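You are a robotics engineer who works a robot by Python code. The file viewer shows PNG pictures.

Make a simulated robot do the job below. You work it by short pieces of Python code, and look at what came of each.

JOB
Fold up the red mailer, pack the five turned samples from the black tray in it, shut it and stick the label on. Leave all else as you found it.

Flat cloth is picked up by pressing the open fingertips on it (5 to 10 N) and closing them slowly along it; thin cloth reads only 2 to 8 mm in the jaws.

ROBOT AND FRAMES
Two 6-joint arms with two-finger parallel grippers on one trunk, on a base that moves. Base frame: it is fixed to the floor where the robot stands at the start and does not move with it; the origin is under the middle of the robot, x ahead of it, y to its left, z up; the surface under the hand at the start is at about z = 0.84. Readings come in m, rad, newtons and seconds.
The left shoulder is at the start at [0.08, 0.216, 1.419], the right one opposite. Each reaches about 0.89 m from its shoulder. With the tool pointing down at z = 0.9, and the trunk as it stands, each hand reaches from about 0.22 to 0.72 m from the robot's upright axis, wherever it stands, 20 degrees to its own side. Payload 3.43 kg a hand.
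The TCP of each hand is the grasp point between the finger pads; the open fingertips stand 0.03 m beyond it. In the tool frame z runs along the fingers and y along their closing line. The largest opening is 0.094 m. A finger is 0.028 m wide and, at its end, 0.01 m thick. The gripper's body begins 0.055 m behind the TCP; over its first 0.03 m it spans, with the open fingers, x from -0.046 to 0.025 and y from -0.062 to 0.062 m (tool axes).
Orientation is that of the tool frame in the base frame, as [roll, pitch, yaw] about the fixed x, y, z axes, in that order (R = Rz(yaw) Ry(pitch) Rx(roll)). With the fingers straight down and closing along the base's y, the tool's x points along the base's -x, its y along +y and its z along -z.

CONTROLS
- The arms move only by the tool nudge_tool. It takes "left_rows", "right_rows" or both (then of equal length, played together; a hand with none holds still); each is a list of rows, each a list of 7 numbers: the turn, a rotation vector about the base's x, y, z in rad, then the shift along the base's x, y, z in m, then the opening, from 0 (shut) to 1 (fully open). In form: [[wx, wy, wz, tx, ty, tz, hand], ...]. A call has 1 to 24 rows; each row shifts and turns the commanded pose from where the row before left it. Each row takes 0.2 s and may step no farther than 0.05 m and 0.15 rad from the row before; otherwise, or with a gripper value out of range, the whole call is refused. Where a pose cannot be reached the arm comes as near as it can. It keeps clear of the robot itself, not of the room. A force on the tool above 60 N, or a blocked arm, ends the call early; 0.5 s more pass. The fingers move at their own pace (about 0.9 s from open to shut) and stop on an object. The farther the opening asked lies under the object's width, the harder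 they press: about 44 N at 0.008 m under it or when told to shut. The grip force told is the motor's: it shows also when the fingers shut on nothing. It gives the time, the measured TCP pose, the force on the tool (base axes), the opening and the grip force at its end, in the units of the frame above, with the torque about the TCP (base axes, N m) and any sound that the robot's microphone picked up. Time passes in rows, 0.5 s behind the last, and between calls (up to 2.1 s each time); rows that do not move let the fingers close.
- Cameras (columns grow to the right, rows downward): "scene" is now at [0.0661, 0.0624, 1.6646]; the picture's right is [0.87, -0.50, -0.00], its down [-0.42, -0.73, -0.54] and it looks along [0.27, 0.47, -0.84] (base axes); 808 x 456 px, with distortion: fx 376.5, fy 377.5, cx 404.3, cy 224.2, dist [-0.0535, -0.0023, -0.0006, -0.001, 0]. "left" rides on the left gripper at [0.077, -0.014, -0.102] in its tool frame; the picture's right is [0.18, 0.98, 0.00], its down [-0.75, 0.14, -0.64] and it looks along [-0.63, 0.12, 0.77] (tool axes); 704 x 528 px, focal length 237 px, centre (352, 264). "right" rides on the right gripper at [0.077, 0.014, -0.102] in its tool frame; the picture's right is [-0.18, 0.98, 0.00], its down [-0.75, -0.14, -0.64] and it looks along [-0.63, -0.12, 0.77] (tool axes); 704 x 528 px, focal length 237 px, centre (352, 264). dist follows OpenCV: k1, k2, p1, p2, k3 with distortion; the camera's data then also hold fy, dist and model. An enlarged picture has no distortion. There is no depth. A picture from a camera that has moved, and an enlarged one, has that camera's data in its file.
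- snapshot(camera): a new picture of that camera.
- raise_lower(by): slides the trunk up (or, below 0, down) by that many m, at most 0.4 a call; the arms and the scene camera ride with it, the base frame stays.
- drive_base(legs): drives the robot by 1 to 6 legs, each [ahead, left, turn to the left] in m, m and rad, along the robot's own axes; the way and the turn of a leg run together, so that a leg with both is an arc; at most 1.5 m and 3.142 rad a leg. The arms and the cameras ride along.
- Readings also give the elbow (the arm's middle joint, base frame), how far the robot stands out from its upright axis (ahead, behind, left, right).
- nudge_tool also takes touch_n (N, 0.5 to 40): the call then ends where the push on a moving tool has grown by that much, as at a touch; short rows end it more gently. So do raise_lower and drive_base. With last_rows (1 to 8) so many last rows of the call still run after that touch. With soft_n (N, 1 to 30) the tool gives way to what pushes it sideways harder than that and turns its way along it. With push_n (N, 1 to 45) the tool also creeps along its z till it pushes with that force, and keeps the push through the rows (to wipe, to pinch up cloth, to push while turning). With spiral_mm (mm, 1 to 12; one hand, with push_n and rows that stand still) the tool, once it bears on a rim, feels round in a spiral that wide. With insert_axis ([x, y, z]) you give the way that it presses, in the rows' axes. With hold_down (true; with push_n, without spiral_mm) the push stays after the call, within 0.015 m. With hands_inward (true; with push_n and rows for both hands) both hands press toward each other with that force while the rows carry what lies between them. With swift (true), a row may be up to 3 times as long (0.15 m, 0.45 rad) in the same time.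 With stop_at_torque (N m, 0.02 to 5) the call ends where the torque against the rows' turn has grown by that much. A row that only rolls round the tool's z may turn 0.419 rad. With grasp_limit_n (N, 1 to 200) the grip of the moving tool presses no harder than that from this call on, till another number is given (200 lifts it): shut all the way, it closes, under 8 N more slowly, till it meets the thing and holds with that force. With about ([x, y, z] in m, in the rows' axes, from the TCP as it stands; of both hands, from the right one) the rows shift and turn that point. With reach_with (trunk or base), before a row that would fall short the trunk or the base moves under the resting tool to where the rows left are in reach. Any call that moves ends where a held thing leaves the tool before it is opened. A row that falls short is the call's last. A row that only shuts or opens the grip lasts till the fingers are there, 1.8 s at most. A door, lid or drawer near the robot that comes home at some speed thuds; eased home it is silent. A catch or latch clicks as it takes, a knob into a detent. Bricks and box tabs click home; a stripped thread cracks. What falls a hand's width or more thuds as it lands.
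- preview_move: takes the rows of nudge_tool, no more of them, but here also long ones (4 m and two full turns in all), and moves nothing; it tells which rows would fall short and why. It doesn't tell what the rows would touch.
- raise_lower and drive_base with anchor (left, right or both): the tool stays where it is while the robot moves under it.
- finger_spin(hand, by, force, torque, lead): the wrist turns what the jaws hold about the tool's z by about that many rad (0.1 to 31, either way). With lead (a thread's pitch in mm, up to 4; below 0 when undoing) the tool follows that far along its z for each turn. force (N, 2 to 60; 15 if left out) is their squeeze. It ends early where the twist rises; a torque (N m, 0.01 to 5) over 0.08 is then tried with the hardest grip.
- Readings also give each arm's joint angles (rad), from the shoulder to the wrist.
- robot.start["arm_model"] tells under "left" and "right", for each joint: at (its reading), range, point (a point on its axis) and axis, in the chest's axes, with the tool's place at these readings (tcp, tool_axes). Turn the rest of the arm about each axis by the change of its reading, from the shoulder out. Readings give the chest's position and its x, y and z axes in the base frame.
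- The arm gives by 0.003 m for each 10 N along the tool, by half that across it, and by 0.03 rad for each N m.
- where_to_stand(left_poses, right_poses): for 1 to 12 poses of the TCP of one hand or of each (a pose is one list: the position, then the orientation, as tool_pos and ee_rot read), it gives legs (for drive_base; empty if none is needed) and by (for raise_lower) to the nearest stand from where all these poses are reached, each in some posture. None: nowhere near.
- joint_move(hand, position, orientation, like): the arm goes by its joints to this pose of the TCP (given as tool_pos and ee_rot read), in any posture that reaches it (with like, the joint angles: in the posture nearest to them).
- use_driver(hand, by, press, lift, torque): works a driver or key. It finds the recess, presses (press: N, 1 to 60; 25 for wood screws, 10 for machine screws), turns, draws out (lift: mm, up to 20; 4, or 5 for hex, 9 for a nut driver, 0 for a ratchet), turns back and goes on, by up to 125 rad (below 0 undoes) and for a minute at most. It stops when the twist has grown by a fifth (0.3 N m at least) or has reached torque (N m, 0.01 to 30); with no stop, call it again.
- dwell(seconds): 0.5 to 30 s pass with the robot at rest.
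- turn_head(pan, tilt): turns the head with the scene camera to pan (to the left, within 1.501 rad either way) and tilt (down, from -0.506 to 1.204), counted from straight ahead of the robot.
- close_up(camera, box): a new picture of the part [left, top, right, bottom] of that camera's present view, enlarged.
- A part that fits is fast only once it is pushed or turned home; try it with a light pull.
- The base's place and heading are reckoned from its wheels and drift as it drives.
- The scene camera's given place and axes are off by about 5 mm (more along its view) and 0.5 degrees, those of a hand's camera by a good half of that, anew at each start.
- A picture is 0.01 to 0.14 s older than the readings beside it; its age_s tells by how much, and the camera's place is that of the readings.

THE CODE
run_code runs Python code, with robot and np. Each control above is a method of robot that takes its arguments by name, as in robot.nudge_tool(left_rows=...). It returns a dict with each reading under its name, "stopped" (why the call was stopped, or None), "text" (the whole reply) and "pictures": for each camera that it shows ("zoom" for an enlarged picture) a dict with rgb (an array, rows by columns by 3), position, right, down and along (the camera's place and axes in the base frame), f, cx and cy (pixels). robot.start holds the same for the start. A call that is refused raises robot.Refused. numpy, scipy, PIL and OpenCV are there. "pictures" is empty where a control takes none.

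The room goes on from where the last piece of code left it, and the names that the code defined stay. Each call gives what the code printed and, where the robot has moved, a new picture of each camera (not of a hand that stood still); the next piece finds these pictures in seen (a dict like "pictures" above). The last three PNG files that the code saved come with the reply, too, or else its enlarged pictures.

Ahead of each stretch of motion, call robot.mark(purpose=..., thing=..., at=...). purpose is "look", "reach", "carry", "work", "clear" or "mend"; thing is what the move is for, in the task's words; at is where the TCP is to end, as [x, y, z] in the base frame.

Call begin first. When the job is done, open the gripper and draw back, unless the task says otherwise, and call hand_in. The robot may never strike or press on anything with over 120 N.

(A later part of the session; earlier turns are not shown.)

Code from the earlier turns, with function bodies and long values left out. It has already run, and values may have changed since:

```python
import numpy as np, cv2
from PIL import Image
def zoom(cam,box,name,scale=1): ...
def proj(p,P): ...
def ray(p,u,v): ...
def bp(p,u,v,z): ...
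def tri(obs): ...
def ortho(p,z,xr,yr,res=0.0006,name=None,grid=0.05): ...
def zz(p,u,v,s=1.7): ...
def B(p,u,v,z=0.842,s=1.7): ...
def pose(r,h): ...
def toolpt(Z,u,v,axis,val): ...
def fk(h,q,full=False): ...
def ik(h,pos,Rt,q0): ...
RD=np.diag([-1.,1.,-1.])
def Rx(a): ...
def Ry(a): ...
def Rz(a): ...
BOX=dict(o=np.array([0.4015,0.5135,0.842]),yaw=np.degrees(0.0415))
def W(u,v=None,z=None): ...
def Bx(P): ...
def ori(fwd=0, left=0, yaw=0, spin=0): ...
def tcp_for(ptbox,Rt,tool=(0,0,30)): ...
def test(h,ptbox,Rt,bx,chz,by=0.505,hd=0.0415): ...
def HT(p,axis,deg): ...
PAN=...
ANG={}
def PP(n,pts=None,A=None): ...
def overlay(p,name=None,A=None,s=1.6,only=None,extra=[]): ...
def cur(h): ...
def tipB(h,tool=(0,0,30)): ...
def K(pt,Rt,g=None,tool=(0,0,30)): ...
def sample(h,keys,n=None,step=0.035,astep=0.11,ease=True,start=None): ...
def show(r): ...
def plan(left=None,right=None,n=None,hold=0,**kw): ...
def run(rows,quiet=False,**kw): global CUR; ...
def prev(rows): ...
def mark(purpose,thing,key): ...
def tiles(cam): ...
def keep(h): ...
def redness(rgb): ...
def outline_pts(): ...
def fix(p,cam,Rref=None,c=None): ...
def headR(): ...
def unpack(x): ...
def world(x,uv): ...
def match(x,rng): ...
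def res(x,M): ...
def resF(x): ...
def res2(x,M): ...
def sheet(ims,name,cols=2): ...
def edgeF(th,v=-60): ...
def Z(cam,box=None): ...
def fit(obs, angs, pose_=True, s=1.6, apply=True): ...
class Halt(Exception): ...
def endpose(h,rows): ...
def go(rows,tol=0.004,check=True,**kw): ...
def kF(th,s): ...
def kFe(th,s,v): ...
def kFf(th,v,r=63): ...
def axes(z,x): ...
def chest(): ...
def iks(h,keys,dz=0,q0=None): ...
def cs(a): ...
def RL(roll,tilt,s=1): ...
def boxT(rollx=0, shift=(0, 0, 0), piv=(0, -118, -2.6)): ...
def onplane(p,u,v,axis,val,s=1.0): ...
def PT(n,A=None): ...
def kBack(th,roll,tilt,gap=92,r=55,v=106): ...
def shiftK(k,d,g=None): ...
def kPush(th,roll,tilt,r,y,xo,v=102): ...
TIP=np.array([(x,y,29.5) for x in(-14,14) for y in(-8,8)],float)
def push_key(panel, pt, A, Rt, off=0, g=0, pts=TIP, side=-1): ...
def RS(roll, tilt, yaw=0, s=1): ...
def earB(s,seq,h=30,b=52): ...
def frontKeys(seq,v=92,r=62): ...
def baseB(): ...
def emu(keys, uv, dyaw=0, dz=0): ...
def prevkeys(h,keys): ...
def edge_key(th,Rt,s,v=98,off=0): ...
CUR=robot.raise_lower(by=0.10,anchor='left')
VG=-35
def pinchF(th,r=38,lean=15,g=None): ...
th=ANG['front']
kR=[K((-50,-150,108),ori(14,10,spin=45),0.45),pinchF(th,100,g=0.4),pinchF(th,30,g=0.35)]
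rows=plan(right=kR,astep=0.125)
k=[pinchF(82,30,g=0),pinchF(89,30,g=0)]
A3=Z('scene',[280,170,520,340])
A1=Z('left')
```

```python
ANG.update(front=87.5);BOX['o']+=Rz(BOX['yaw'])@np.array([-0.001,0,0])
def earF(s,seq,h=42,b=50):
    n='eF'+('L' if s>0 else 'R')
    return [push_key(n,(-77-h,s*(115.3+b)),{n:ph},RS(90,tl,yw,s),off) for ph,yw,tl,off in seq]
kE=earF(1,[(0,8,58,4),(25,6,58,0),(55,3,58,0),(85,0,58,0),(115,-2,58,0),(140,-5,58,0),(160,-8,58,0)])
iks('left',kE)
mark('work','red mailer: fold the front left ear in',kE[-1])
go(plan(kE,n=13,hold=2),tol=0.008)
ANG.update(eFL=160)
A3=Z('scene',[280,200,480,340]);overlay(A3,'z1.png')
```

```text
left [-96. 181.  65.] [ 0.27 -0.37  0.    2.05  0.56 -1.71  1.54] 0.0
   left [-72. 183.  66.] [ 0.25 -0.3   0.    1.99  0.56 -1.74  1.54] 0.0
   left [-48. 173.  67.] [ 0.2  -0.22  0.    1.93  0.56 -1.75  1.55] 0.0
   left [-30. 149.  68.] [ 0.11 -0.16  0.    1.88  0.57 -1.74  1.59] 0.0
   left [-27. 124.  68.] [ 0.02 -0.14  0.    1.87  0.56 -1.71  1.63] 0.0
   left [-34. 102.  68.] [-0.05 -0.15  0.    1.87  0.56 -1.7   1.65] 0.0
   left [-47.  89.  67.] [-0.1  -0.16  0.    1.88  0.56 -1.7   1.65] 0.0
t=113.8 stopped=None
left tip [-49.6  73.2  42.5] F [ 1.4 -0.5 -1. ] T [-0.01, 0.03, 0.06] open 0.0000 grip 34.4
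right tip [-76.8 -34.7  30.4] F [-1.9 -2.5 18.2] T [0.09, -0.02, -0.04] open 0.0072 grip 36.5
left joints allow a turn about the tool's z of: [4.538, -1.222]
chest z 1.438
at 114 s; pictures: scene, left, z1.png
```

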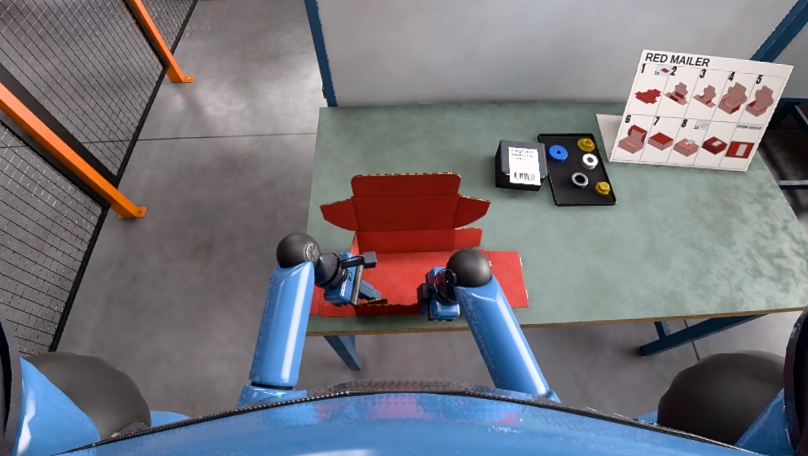

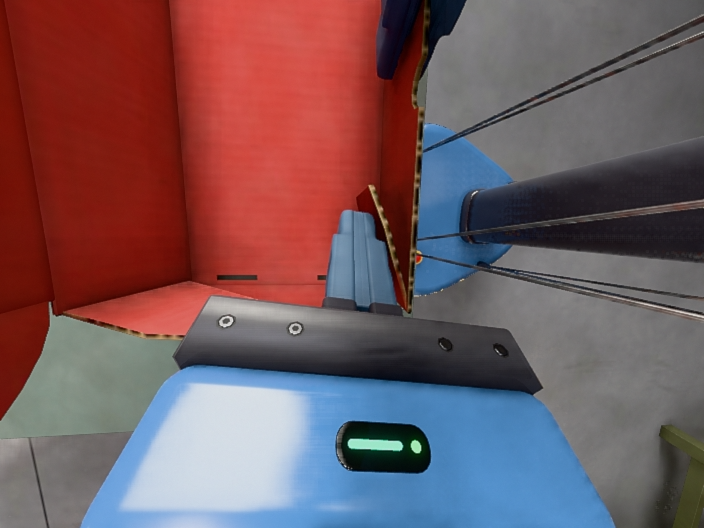

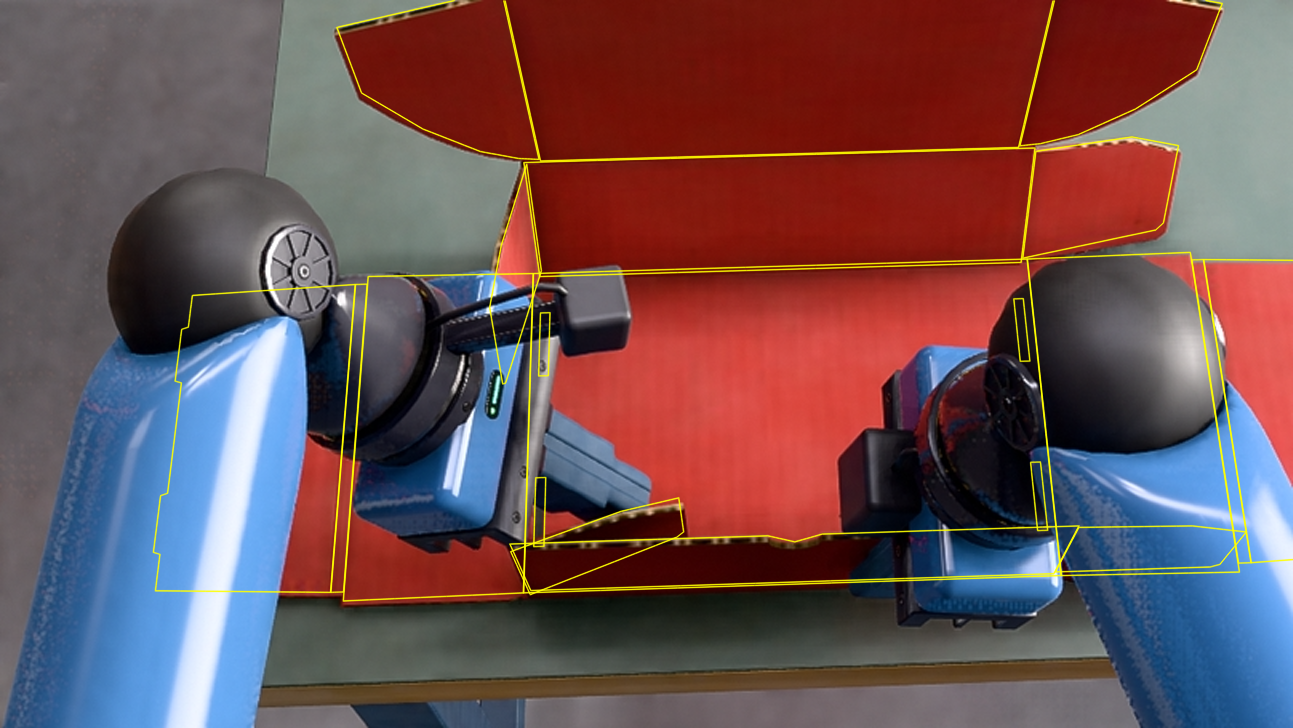

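```python
US=-8
def RO(L,s=1): return ori(0,-s*L)
def flap_edge(s,th,L,d,off=0):
    n='iL' if s>0 else 'iR';o='oL' if s>0 else 'oR'
    return K(PP(n,[(US,s*279,-2.6)],{o:th})[0],RO(L,s),0,(0,-s*(13.5+off),30-d))
k1=earF(1,[(120,-2,58,1),(80,0,58,4)])+[K((-25,190,62),RS(120,55,0),0),K((US,290,45),RS(165,51,0),0),flap_edge(1,0,40,-5,12),flap_edge(1,0,40,42,8)]
iks('left',k1[2:]);print([np.round(Bx(k[0]+k[1]@[0,0,0.03])).tolist() for k in k1])
mark('reach','red mailer: left flap',k1[-1])
go(plan(k1,astep=0.125))
ANG.update(eFL=82)
A3=Z('scene',[260,200,460,340]);overlay(A3,'z1.png')
```

```text
left [-25. 207.  87.] [ 0.32 -0.12  0.    1.88  0.62 -1.89  0.66] 0.0
   left [ -8. 309.  68.] [ 0.6   0.05  0.    1.61  0.62 -1.99 -0.23] 0.0
   left [ -8. 321.   8.] [ 0.63  0.1   0.    1.36  0.58 -1.85 -0.55] 0.0
   left [ -8. 288. -26.] [ 0.56  0.08  0.    1.28  0.6  -1.72 -0.55] 0.0
[[-28.0, 104.0, 43.0], [-33.0, 142.0, 43.0], [-25.0, 190.0, 62.0], [-8.0, 290.0, 45.0], [-8.0, 302.0, -15.0], [-8.0, 268.0, -49.0]]
t=118.3 stopped=None
left tip [ -8.5 269.1 -49.2] F [-0.7 -0.4  0.4] T [-0.01, -0.01, 0.0] open 0.0000 grip 34.6
right tip [-76.8 -34.7  30.4] F [ 0.  -2.8 16.3] T [0.2, -0.04, -0.02] open 0.0072 grip 36.1
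left joints allow a turn about the tool's z of: [2.443, -3.491]
chest z 1.438
at 118 s; pictures: scene, left, z1.png
```

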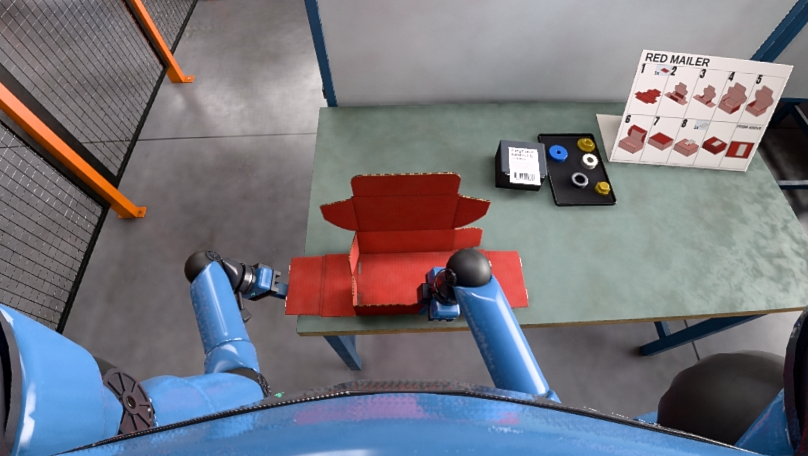

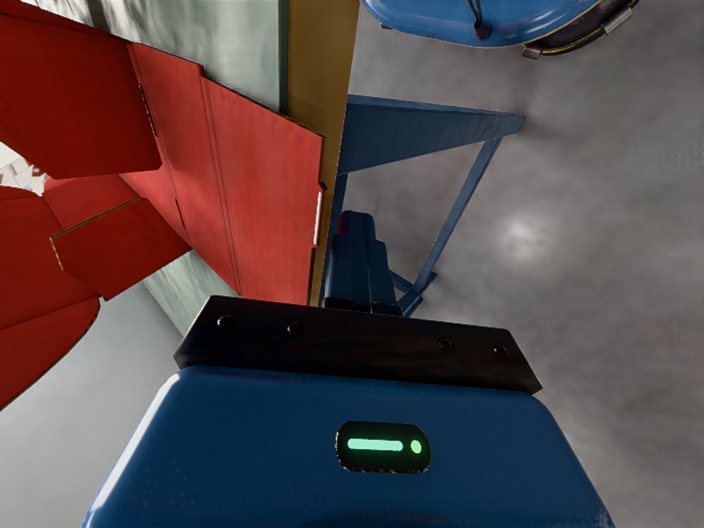

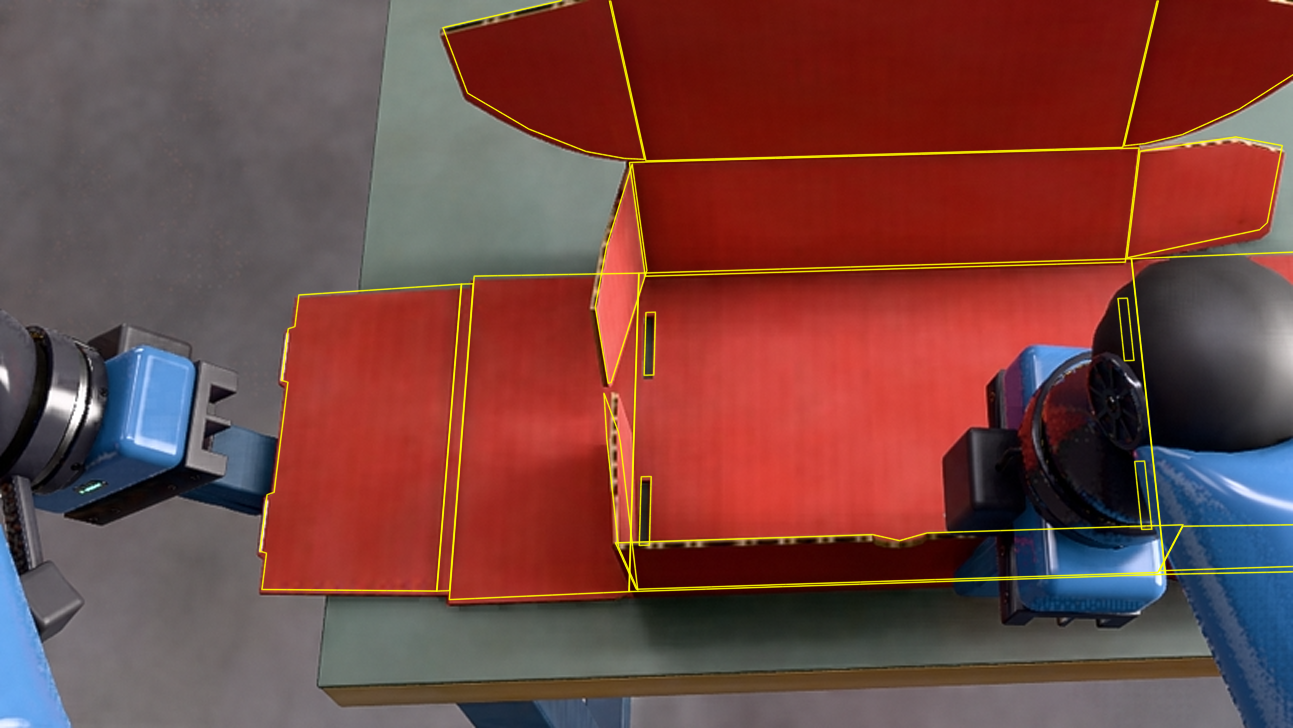

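```python
ANG.update(eFL=85)
def RO(L,s=1,f=0): return ori(f,-s*L)
def flap_edge(s,th,L,d,f=0,off=0):
    n='iL' if s>0 else 'iR';o='oL' if s>0 else 'oR'
    return K(PP(n,[(US,s*279,-2.6)],{o:th})[0],RO(L,s,f),0,(0,-s*(13.5+off),30-d))
def flap_face(s,o_,sp,i_,L,f,rho=52,gap=0):
    S='L' if s>0 else 'R'
    pts=np.array([(x,-s*(gap/2+y),29.5) for x in(-14,14) for y in((0,8) if gap>0 else(-8,8))],float)
    AA=dict(ANG);AA.update({'o'+S:o_,'s'+S:sp,'i'+S:i_});n=-PT('i'+S,AA)[:3,2];Rt=RO(L,s,f);Rb=Rz(BOX['yaw']).T@Rt
    j=(pts@Rb.T@n).argmin();c=pts[j].copy();P=PP('i'+S,[(US,s*(202.3+rho),-2.6)],AA)[0]
    P=P+np.array([(Rb@[c[0],0,0])[0],0,0])
    return K(P,Rt,gap/93.9,c)
kS=[flap_edge(1,6,40,40,2),flap_edge(1,20,38,36,8),flap_edge(1,36,35,33,13),flap_edge(1,52,32,30,16),flap_face(1,70,0,0,30,18),flap_face(1,90,0,0,24,18)]
iks('left',kS);print([np.round(Bx(k[0]+k[1]@[0,0,0.03])).tolist() for k in kS])
mark('work','red mailer: fold the left wall up',kS[-1])
go(plan(kS,n=14,hold=2),tol=0.008)
ANG.update(oL=90,eFL=90,eBL=90)
A3=Z('scene',[280,170,480,340]);overlay(A3,'z1.png');A2=Z('right',[0,120,480,480]);overlay(A2,'z2.png',s=1.3)
```

```text
left [ -8. 282.  -2.] [ 0.55  0.03  0.    1.41  0.62 -1.76 -0.49] 0.0
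   left [ -7. 277.  40.] [ 0.55 -0.06  0.    1.65  0.66 -1.77 -0.4 ] 0.0
   left [ -7. 258.  82.] [ 0.5  -0.14  0.    1.88  0.66 -1.75 -0.28] 0.0
   left [ -8. 230. 118.] [ 0.39 -0.2   0.    2.05  0.62 -1.72 -0.14] 0.0
   left [-17. 189. 150.] [ 0.24 -0.26  0.    2.22  0.56 -1.69  0.03] 0.0
   left [-17. 140. 161.] [-0.04 -0.26  0.    2.28  0.37 -1.65  0.24] 0.0
[[-7.0, 263.0, -25.0], [-3.0, 258.0, 16.0], [-1.0, 242.0, 58.0], [0.0, 214.0, 93.0], [-8.0, 175.0, 126.0], [-8.0, 128.0, 135.0]]
t=121.7 stopped=None
left tip [ -8.7 127.4 135.8] F [-1.2  0.8 -0.5] T [0.03, 0.01, -0.02] open 0.0000 grip 33.9
right tip [-76.8 -34.7  30.4] F [-0.7 -1.8 17.7] T [0.09, -0.03, -0.04] open 0.0072 grip 37.4
left joints allow a turn about the tool's z of: [3.142, -2.618]
chest z 1.438
at 122 s; pictures: scene, left, z1.png, z2.png
```

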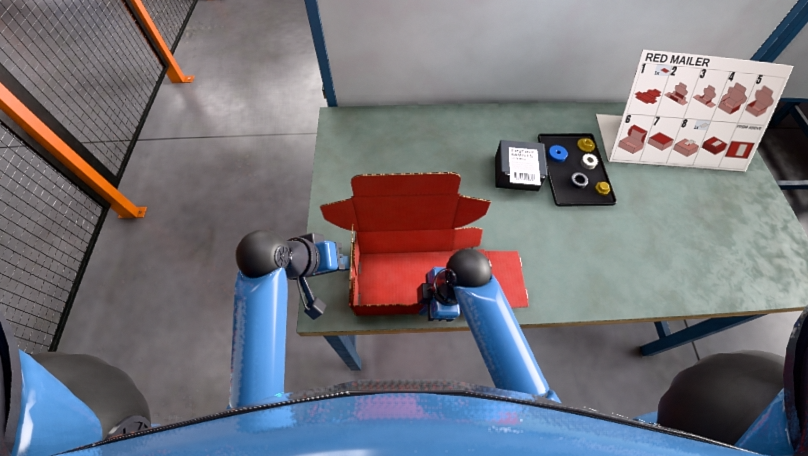

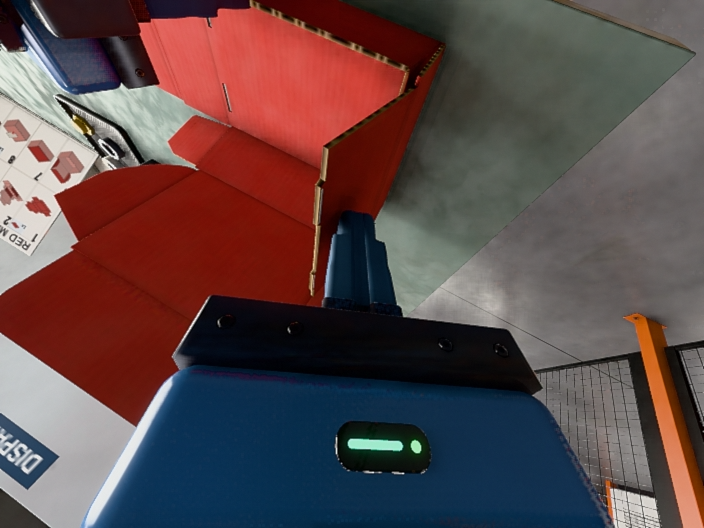

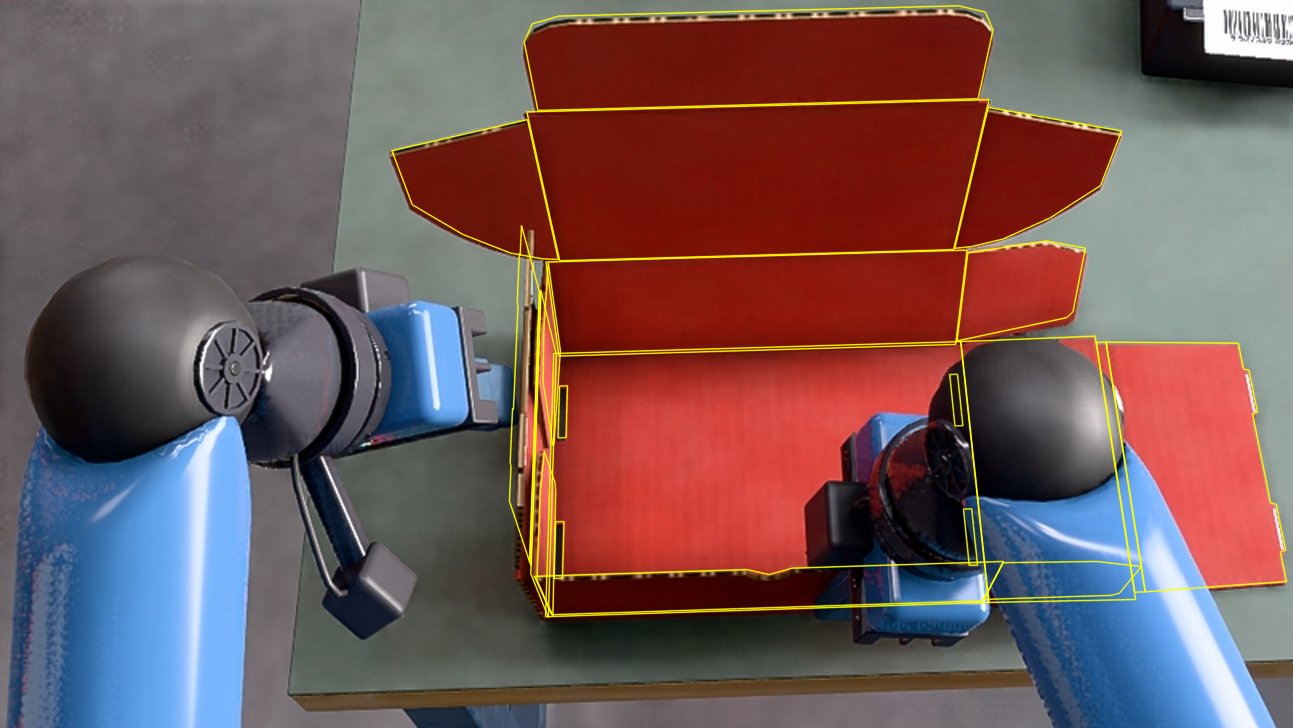

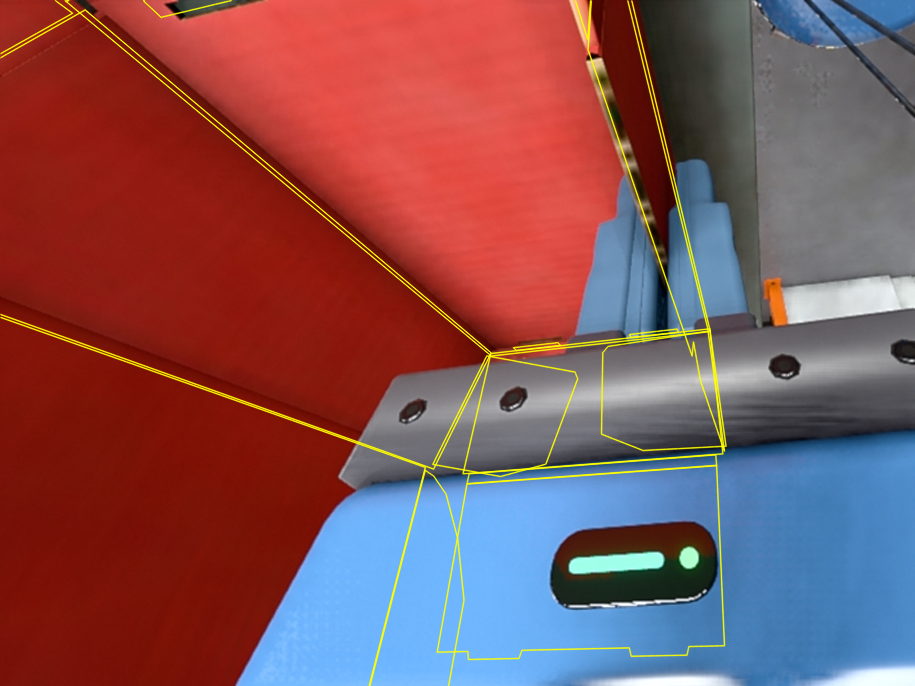

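```python
A1=Z('left',[230,0,510,210]);overlay(A1,'z1.png')
```

```text
at 122 s; pictures: z1.png
```

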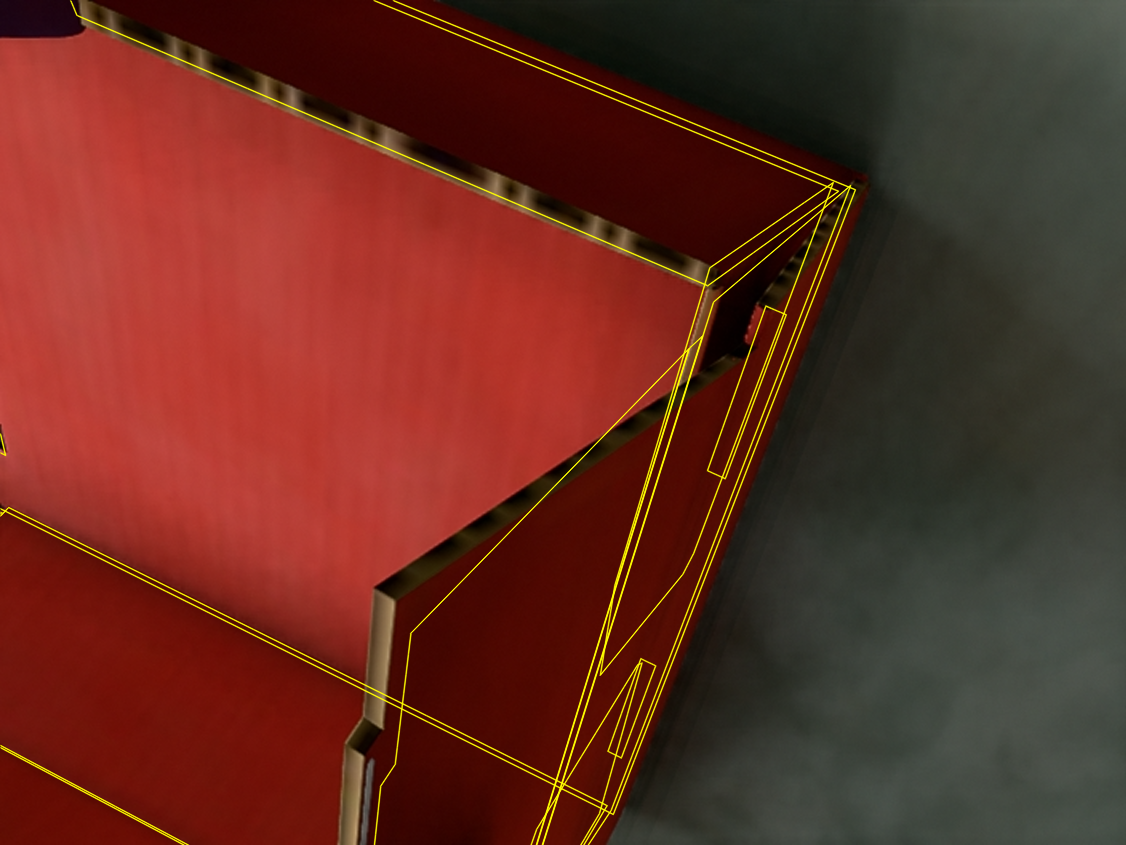

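```python
def roll_key(s,a,L,f,gap=None,rho=46,o_=90,sp=None,dz=0,sq=0):
    # inner finger on the inner wall, turned a deg from straight; past level the pad's edge bears and the outer pad lies on the outer wall
    S='L' if s>0 else 'R'
    sp=min(a/2,90) if sp is None else sp
    AA=dict(ANG);AA.update({'o'+S:o_,'s'+S:sp,'i'+S:a-sp});Rt=RO(L,s,f);Rb=Rz(BOX['yaw']).T@Rt
    back=a+L<90
    P=PP('i'+S,[(US,s*(202.3+rho+(8 if back else 0)),-2.6)],AA)[0]
    if gap is None:
        rail=2*np.clip((a-150)/30,0,1);P=P-[0,s*rail,0];gap=122.0-s*P[1]
    c=np.array([14,-s*(gap/2+(8 if back else 0)),29.5])
    P=P+np.array([(Rb@[14,0,0])[0],0,dz])
    return K(P,Rt,max(0,gap-sq)/93.9,c)
k2=[roll_key(1,28,18,18,14,o_=89),roll_key(1,52,10,16,38),roll_key(1,75,3,14,58),roll_key(1,92,0,12,64),roll_key(1,108,0,12,56)]
iks('left',k2);print([(np.round(Bx(k[0]+k[1]@[0,0,0.03])).tolist(),round(k[2]*93.9)) for k in k2])
mark('work','red mailer: roll the left inner wall over',k2[-1])
go(plan(k2,n=12,hold=3),tol=0.008)
ANG.update(oL=90,sL=54,iL=54)
A3=Z('scene',[280,170,480,340]);overlay(A3,'z1.png');A1=Z('left',[170,20,530,290]);overlay(A1,'z2.png')
```

```text
left [-17. 119. 158.] [-0.2  -0.24  0.    2.27  0.22 -1.65  0.34] 0.0
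   left [-16. 106. 144.] [-0.33 -0.19  0.    2.21  0.06 -1.7   0.41] 0.0
   left [-15. 101. 127.] [-0.41 -0.15  0.    2.14 -0.06 -1.75  0.43] 0.0
   left [-14. 100. 113.] [-0.44 -0.12  0.    2.07 -0.1  -1.76  0.44] 0.0
   left [-14.  97.  99.] [-0.44 -0.13  0.    2.03 -0.1  -1.72  0.45] 0.0
[([-8.0, 110.0, 131.0], 14), ([-8.0, 101.0, 115.0], 38), ([-8.0, 100.0, 98.0], 58), ([-8.0, 100.0, 83.0], 64), ([-8.0, 97.0, 70.0], 56)]
t=124.8 stopped=None
left tip [-6.9 95.1 81.3] F [-0.9 -0.5 24.2] T [-0.73, 0.2, -0.06] open 0.0561 grip 1.0
right tip [-78.3 -35.4  31.3] F [-0.7 -0.8 18.7] T [0.02, -0.1, -0.04] open 0.0072 grip 36.3
left joints allow a turn about the tool's z of: [3.316, -2.443]
chest z 1.438
Traceback (most recent call last):
  File "code74", line 17, in <module>
    go(plan(k2,n=12,hold=3),tol=0.008)
    ~~^^^^^^^^^^^^^^^^^^^^^^^^^^^^^^^^
  File "code25", line 16, in go
    if e>tol: raise Halt('%s off by %.4f'%(h,e))
              ^^^^^^^^^^^^^^^^^^^^^^^^^^^^^^^^^^
Halt: left off by 0.0113
at 125 s; pictures: scene, left
```

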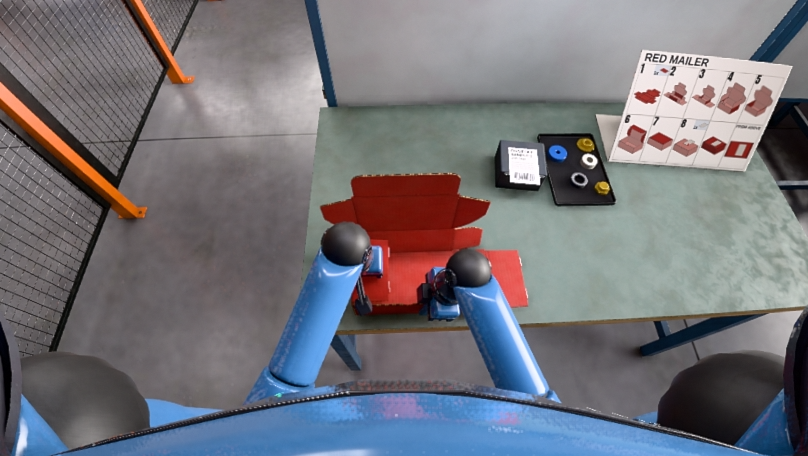

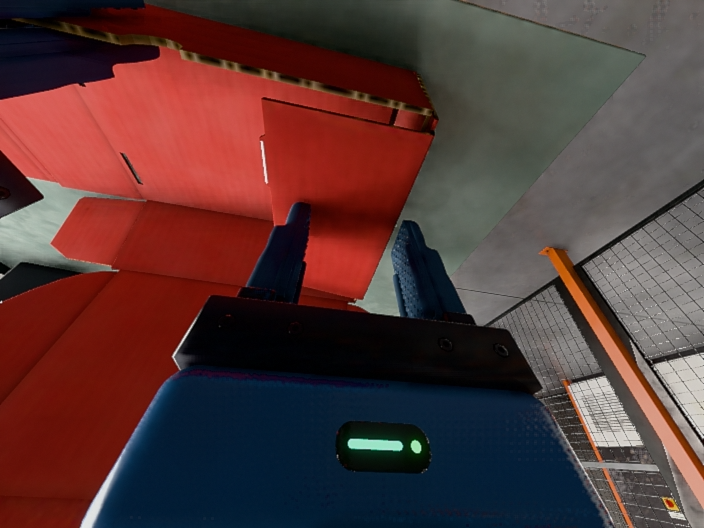

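```python
ANG.update(oL=90,sL=45,iL=45)
A3=Z('scene',[300,200,440,330]);overlay(A3,'z1.png');A1=Z('left',[230,50,510,320]);overlay(A1,'z2.png');A0=Z('left',[360,70,460,150]);Image.fromarray(A0['rgb']).resize((1126,845)).save('z3.png')
```

```text
at 125 s; pictures: z1.png, z2.png, z3.png
```

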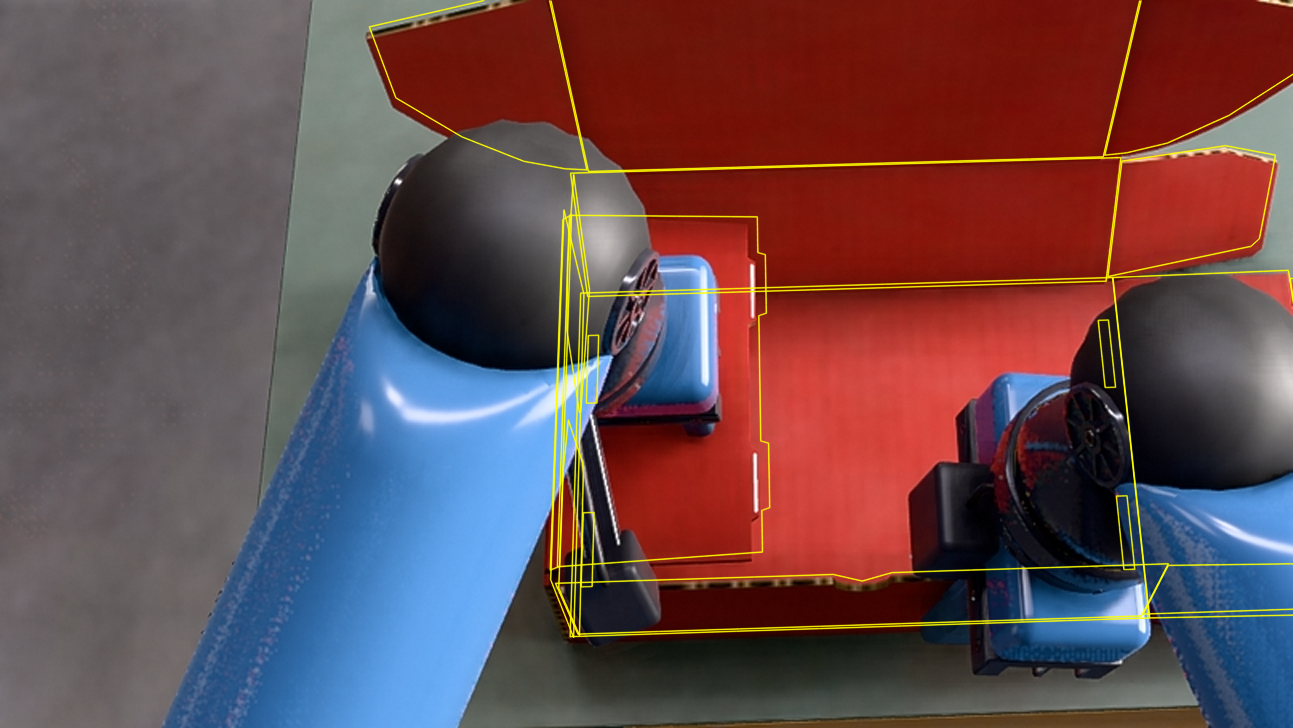

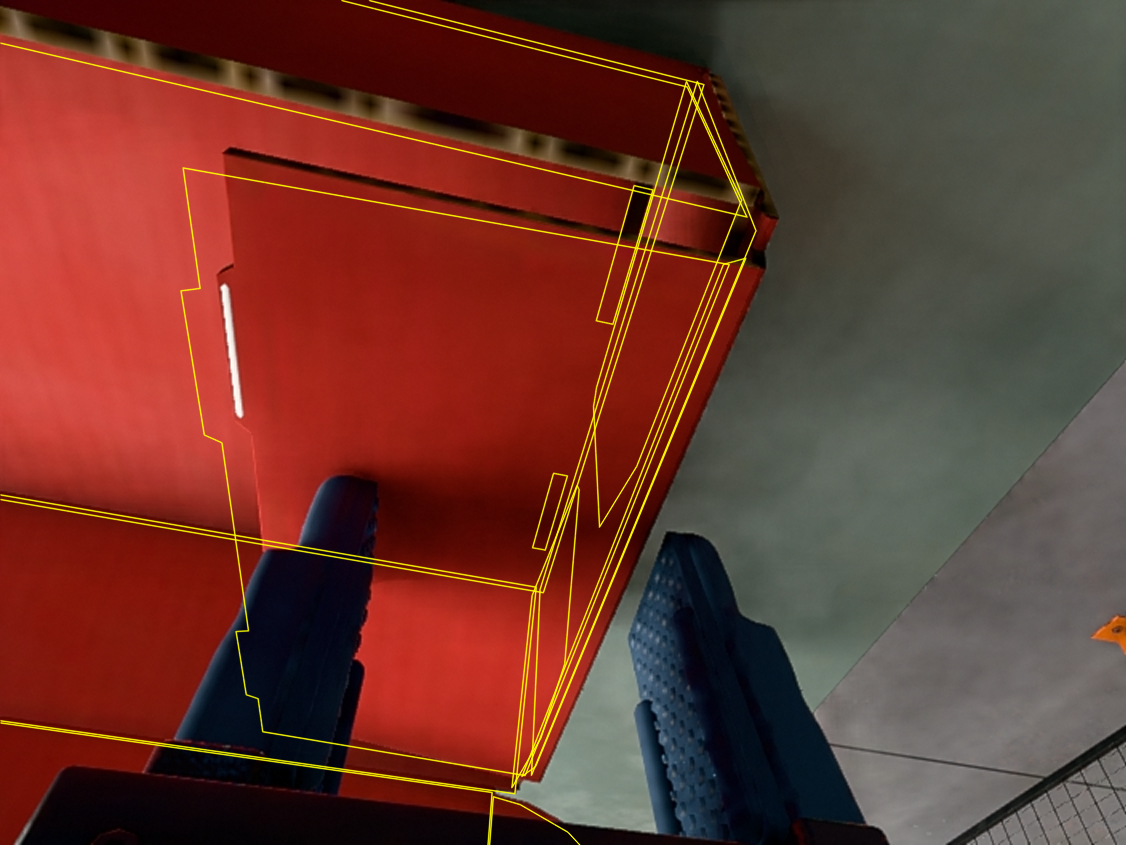

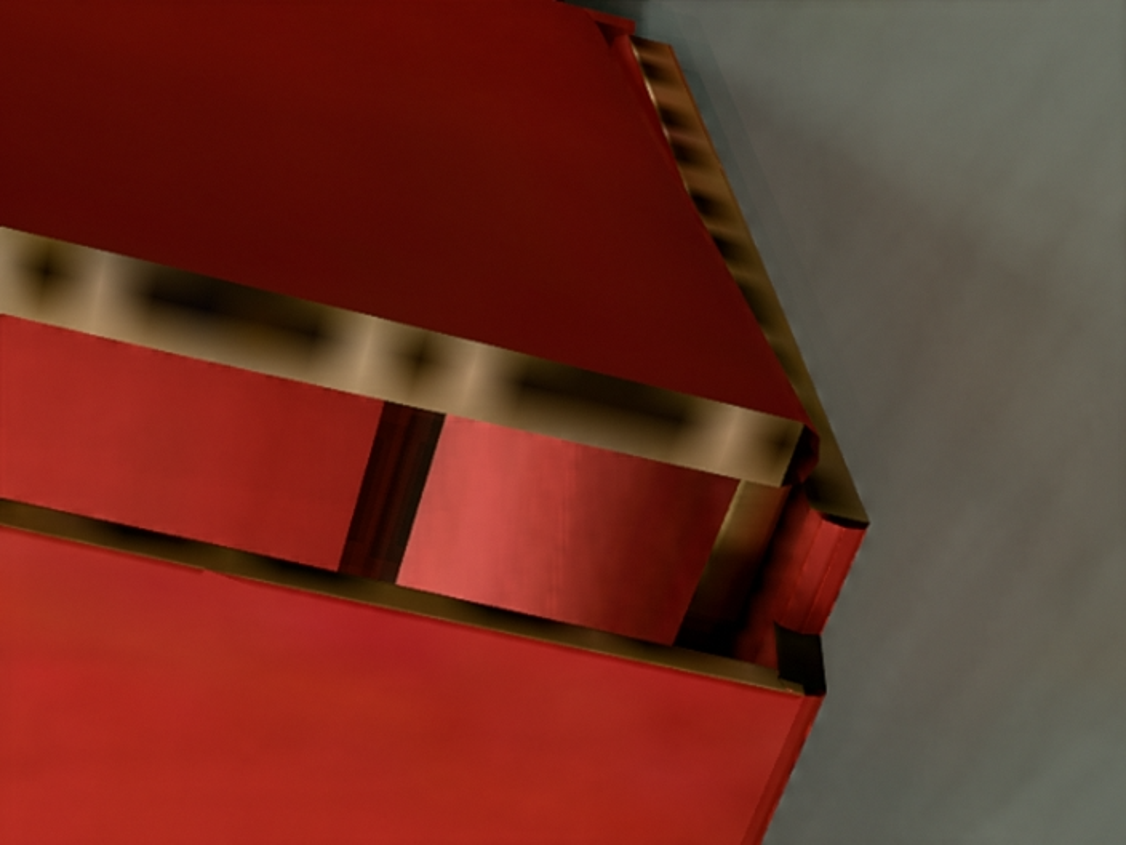

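```python
A0=Z('left',[290,255,400,330]);Image.fromarray(A0['rgb']).resize((1126,845)).save('z3.png')
fit([(A1,224,152,'iL',(-70.8,279,-2.6)),(A1,765,268,'iL',(-74,202.3,-2.6)),(A1,542,781,'iL',(74,202.3,-2.6)),(A1,777,217,'oL',(-78,196.5,-2.6)),(A1,754,207,'front',(-154.5,115,0)),(A1,709,72,'oL',(-77,118,-2.6)),(A3,748,224,'iL',(70.8,279,-2.6)),(A3,752,560,'iL',(-70.8,279,-2.6)),(A3,1276,156,'eBR',(136.8,-187)),(A3,366,37,'dL',(272.5,175.8))],['oL','sL','iL','front','back'],apply=False)
print(CUR['right_joint angles'])
```

```text
shift [-1.64 -0.12  0.23] {'oL': np.float64(90.1), 'sL': np.float64(-3.7), 'iL': np.float64(99.4), 'front': np.float64(88.0), 'back': np.float64(74.6)} res [0.6 0.1 1.6 0.1 0.8 0.5 1.  0.3 0.8 0.2]
[-0.401, -0.218, 0.0, 1.981, 0.236, -1.641, -1.176]
at 125 s; pictures: z3.png
```

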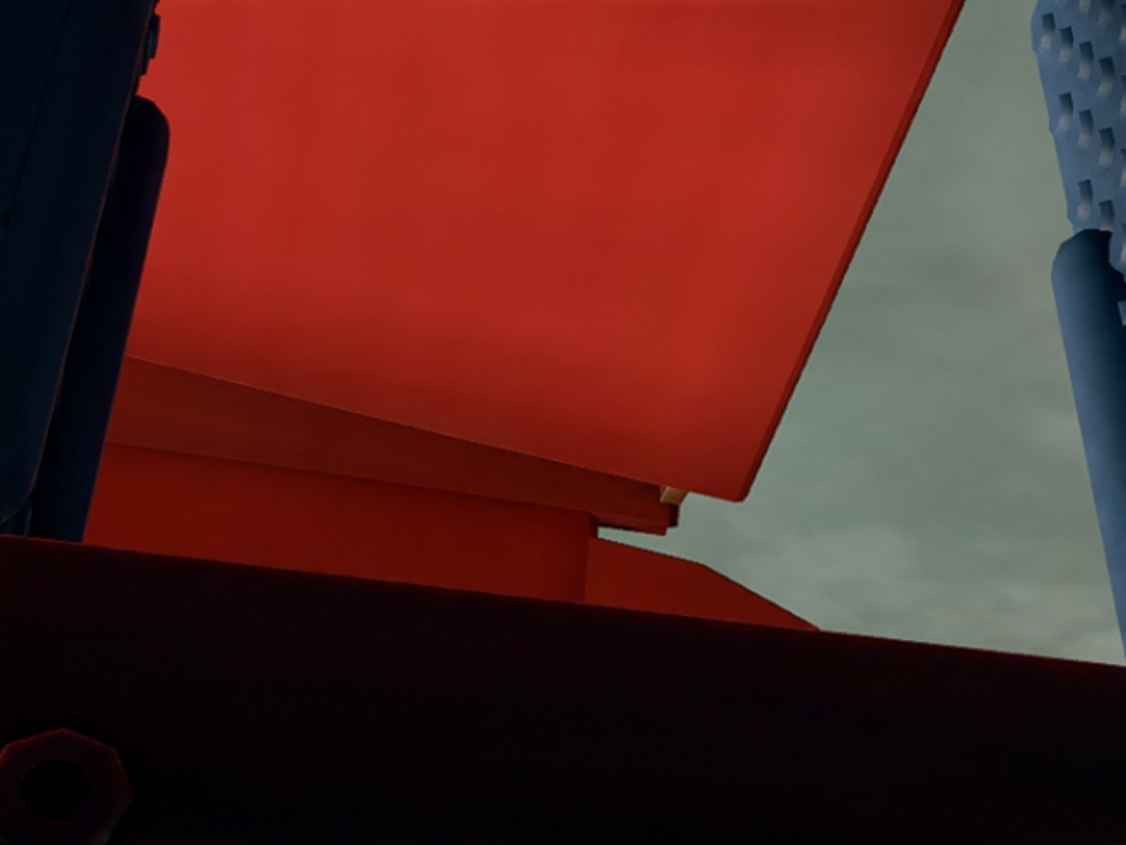

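```python
BOX['o']+=np.array([-0.0016,0,0]);BOX['yaw']+=0.2
ANG.update(oL=90,sL=-3,iL=99,front=88,back=74.6,eFR=0)
def RFr(lean,f=0): return ori(f,lean,spin=90)
def earFR(seq,h=42,b=56):
    return [push_key('eFR',(-77-h,-(115.3+b)),{'eFR':ph,'front':w},RFr(28,6),off) for ph,w,off in seq]
up=np.array([0,0,0.008])
k0=[K((-82,-42,62),RFr(15,3),0.3),K((-86,-55,96),RFr(18,6),0.3),K((-118,-125,92),RFr(26,8),0.05)]+earFR([(0,74,10)])
k0=[(p+up,R,g) for p,R,g in k0]
kE=earFR([(3,88,0),(25,90,0),(55,86,0),(85,79,0),(115,74,0),(140,73,0),(160,73,0)],b=55)
iks('right',k0+kE);print([np.round(Bx(k[0]+k[1]@[0,0,0.03])).tolist() for k in k0+kE])
rows=plan(right=k0,n=9);rows['right_rows']=[[0,0,0,0,0,0.004,0.3]]*2+rows['right_rows']
for r_ in rows['right_rows'][2:]: r_[5]-=0.008/9
for r_ in rows['right_rows'][2:6]: r_[6]=0.3
prev(rows)
```

```text
right [-84. -50.  99.] [-0.39 -0.24  0.    2.12  0.23 -1.74 -1.15] 0.0
   right [-89. -64. 132.] [-0.32 -0.28  0.    2.25  0.28 -1.77 -1.19] 0.0
   right [-122. -138.  127.] [ 0.13 -0.44  0.    2.31  0.48 -1.77 -1.58] 0.0
   right [-112. -185.   68.] [ 0.36 -0.36  0.    2.06  0.5  -1.77 -1.85] 0.0
   right [ -89. -185.   67.] [ 0.32 -0.3   0.    2.01  0.5  -1.76 -1.81] 0.0
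   right [ -69. -185.   67.] [ 0.29 -0.25  0.    1.97  0.5  -1.76 -1.79] 0.0
   right [ -47. -174.   69.] [ 0.23 -0.2   0.    1.94  0.51 -1.74 -1.72] 0.0
   right [ -36. -148.   76.] [ 0.13 -0.18  0.    1.94  0.5  -1.72 -1.63] 0.0
   right [ -38. -120.   81.] [ 0.04 -0.2   0.    1.97  0.5  -1.68 -1.54] 0.0
   right [-48. -96.  79.] [-0.05 -0.23  0.    1.99  0.49 -1.63 -1.47] 0.0
   right [-64. -81.  74.] [-0.1  -0.27  0.    2.01  0.48 -1.59 -1.43] 0.0
[[-82.0, -42.0, 70.0], [-86.0, -55.0, 104.0], [-118.0, -125.0, 100.0], [-109.0, -171.0, 41.0], [-86.0, -171.0, 40.0], [-66.0, -171.0, 41.0], [-44.0, -160.0, 43.0], [-32.0, -134.0, 50.0], [-34.0, -106.0, 55.0], [-45.0, -82.0, 52.0], [-61.0, -67.0, 47.0]]
11 rows: every row is in reach
at 125 s; pictures: scene
```

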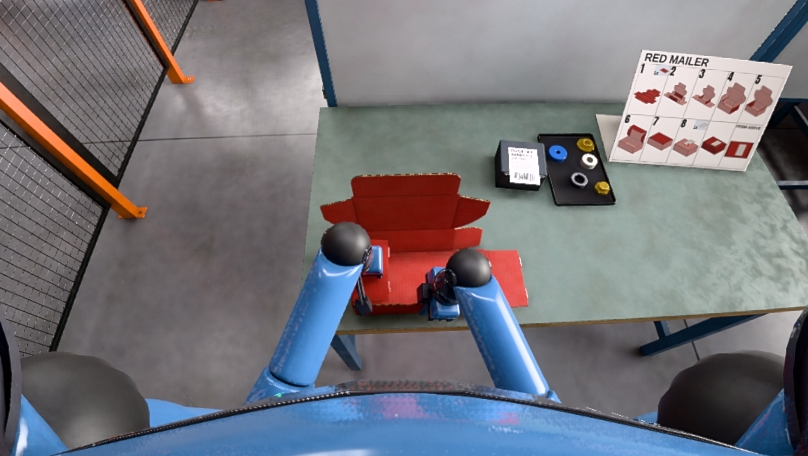

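```python
import inspect
print(PAN)
print([np.round(Bx(k[0])) for k in kE], TIP)
p=Z('scene');overlay(p,'a.png')
p=Z('right');overlay(p,'b.png')
p=Z('left');overlay(p,'c.png')
```

```text
{'base': (None, None, None, [(-77, -118), (-77, 118), (77, 118), (77, -118)]), 'front': ('base', (-77, 0, -1.3), (0, 1, 0), [(-77, -115), (-154.5, -115), (-154.5, -11), (-144, 0), (-154.5, 11), (-154.5, 115), (-77, 115)]), 'back': ('base', (77, 0, -1.3), (0, -1, 0), [(77, -115), (154.5, -115), (154.5, 115), (77, 115)]), 'lid': ('back', (155.5, 0, -1.3), (0, -1, 0), [(155.5, -107.5), (303, -107.5), (303, 107.5), (155.5, 107.5)]), 'tuck': ('lid', (304, 0, -1.3), (0, -1, 0), [(304, -102.3), (358, -102), (371, -97), (376, -85), (376, 85), (371, 97), (358, 102), (304, 102.3)]), 'eFL': ('front', (0, 115.3, -1.3), (1, 0, 0), [(-80, 115.3), (-152.3, 115.3), (-149, 162.3), (-136.8, 187), (-84, 187), (-80, 183.5)]), 'eBL': ('back', (0, 115.3, -1.3), (1, 0, 0), [(80, 115.3), (152.3, 115.3), (149, 162.3), (136.8, 187), (84, 187), (80, 183.5)]), 'oL': ('base', (0, 118, -1.3), (1, 0, 0), [(-77, 118), (-78, 196.5), (78, 196.5), (77, 118)]), 'sL': ('oL', (0, 196.7, -1.3), (1, 0, 0), [(-74, 196.7), (-74, 202.3), (74, 202.3), (74, 196.7)]), 'iL': ('sL', (0, 202.3, -1.3), (1, 0, 0), [(-74, 202.3), (-70.8, 279), (-54.5, 279), (-53.5, 282), (-27.5, 282), (-26.5, 279), (26.5, 279), (27.5, 282), (53.5, 282), (54.5, 279), (70.8, 279), (74, 202.3)]), 'dL': ('lid', (0, 108, -1.3), (1, 0, 0), [(157, 108), (158.5, 117), (166, 133), (188, 155), (220.5, 175.6), (272.5, 175.8), (296.5, 108)]), 'sl1L': ('base', None, None, [(-56.4, 109.6), (-24.6, 109.6), (-24.6, 114.1), (-56.4, 114.1)]), 'sl2L': ('base', None, None, [(56.4, 109.6), (24.6, 109.6), (24.6, 114.1), (56.4, 114.1)]), 'eFR': ('front', (0, -115.3, -1.3), (-1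, 0, 0), [(-80, -115.3), (-152.3, -115.3), (-149, -162.3), (-136.8, -187), (-84, -187), (-80, -183.5)]), 'eBR': ('back', (0, -115.3, -1.3), (-1, 0, 0), [(80, -115.3), (152.3, -115.3), (149, -162.3), (136.8, -187), (84, -187), (80, -183.5)]), 'oR': ('base', (0, -118, -1.3), (-1, 0, 0), [(-77, -118), (-78, -196.5), (78, -196.5), (77, -118)]), 'sR': ('oR', (0, -196.7, -1.3), (-1, 0, 0), [(-74, -196.7), (-74, -202.3), (74, -202.3), (74, -196.7)]), 'iR': ('sR', (0, -202.3, -1.3), (-1, 0, 0), [(-74, -202.3), (-70.8, -279), (-54.5, -279), (-53.5, -282), (-27.5, -282), (-26.5, -279), (26.5, -279), (27.5, -282), (53.5, -282), (54.5, -279), (70.8, -279), (74, -202.3)]), 'dR': ('lid', (0, -108, -1.3), (-1, 0, 0), [(157, -108), (158.5, -117), (166, -133), (188, -155), (220.5, -175.6), (272.5, -175.8), (296.5, -108)]), 'sl1R': ('base', None, None, [(-56.4, -109.6), (-24.6, -109.6), (-24.6, -114.1), (-56.4, -114.1)]), 'sl2R': ('base', None, None, [(56.4, -109.6), (24.6, -109.6), (24.6, -114.1), (56.4, -114.1)])}
[array([ -89., -185.,   67.]), array([ -69., -185.,   67.]), array([ -47., -174.,   69.]), array([ -36., -148.,   76.]), array([ -38., -120.,   81.]), array([-48., -96.,  79.]), array([-64., -81.,  74.])] [[-14.   -8.   29.5]
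 [-14.    8.   29.5]
 [ 14.   -8.   29.5]
 [ 14.    8.   29.5]]
at 125 s; pictures: a.png, b.png, c.png
```

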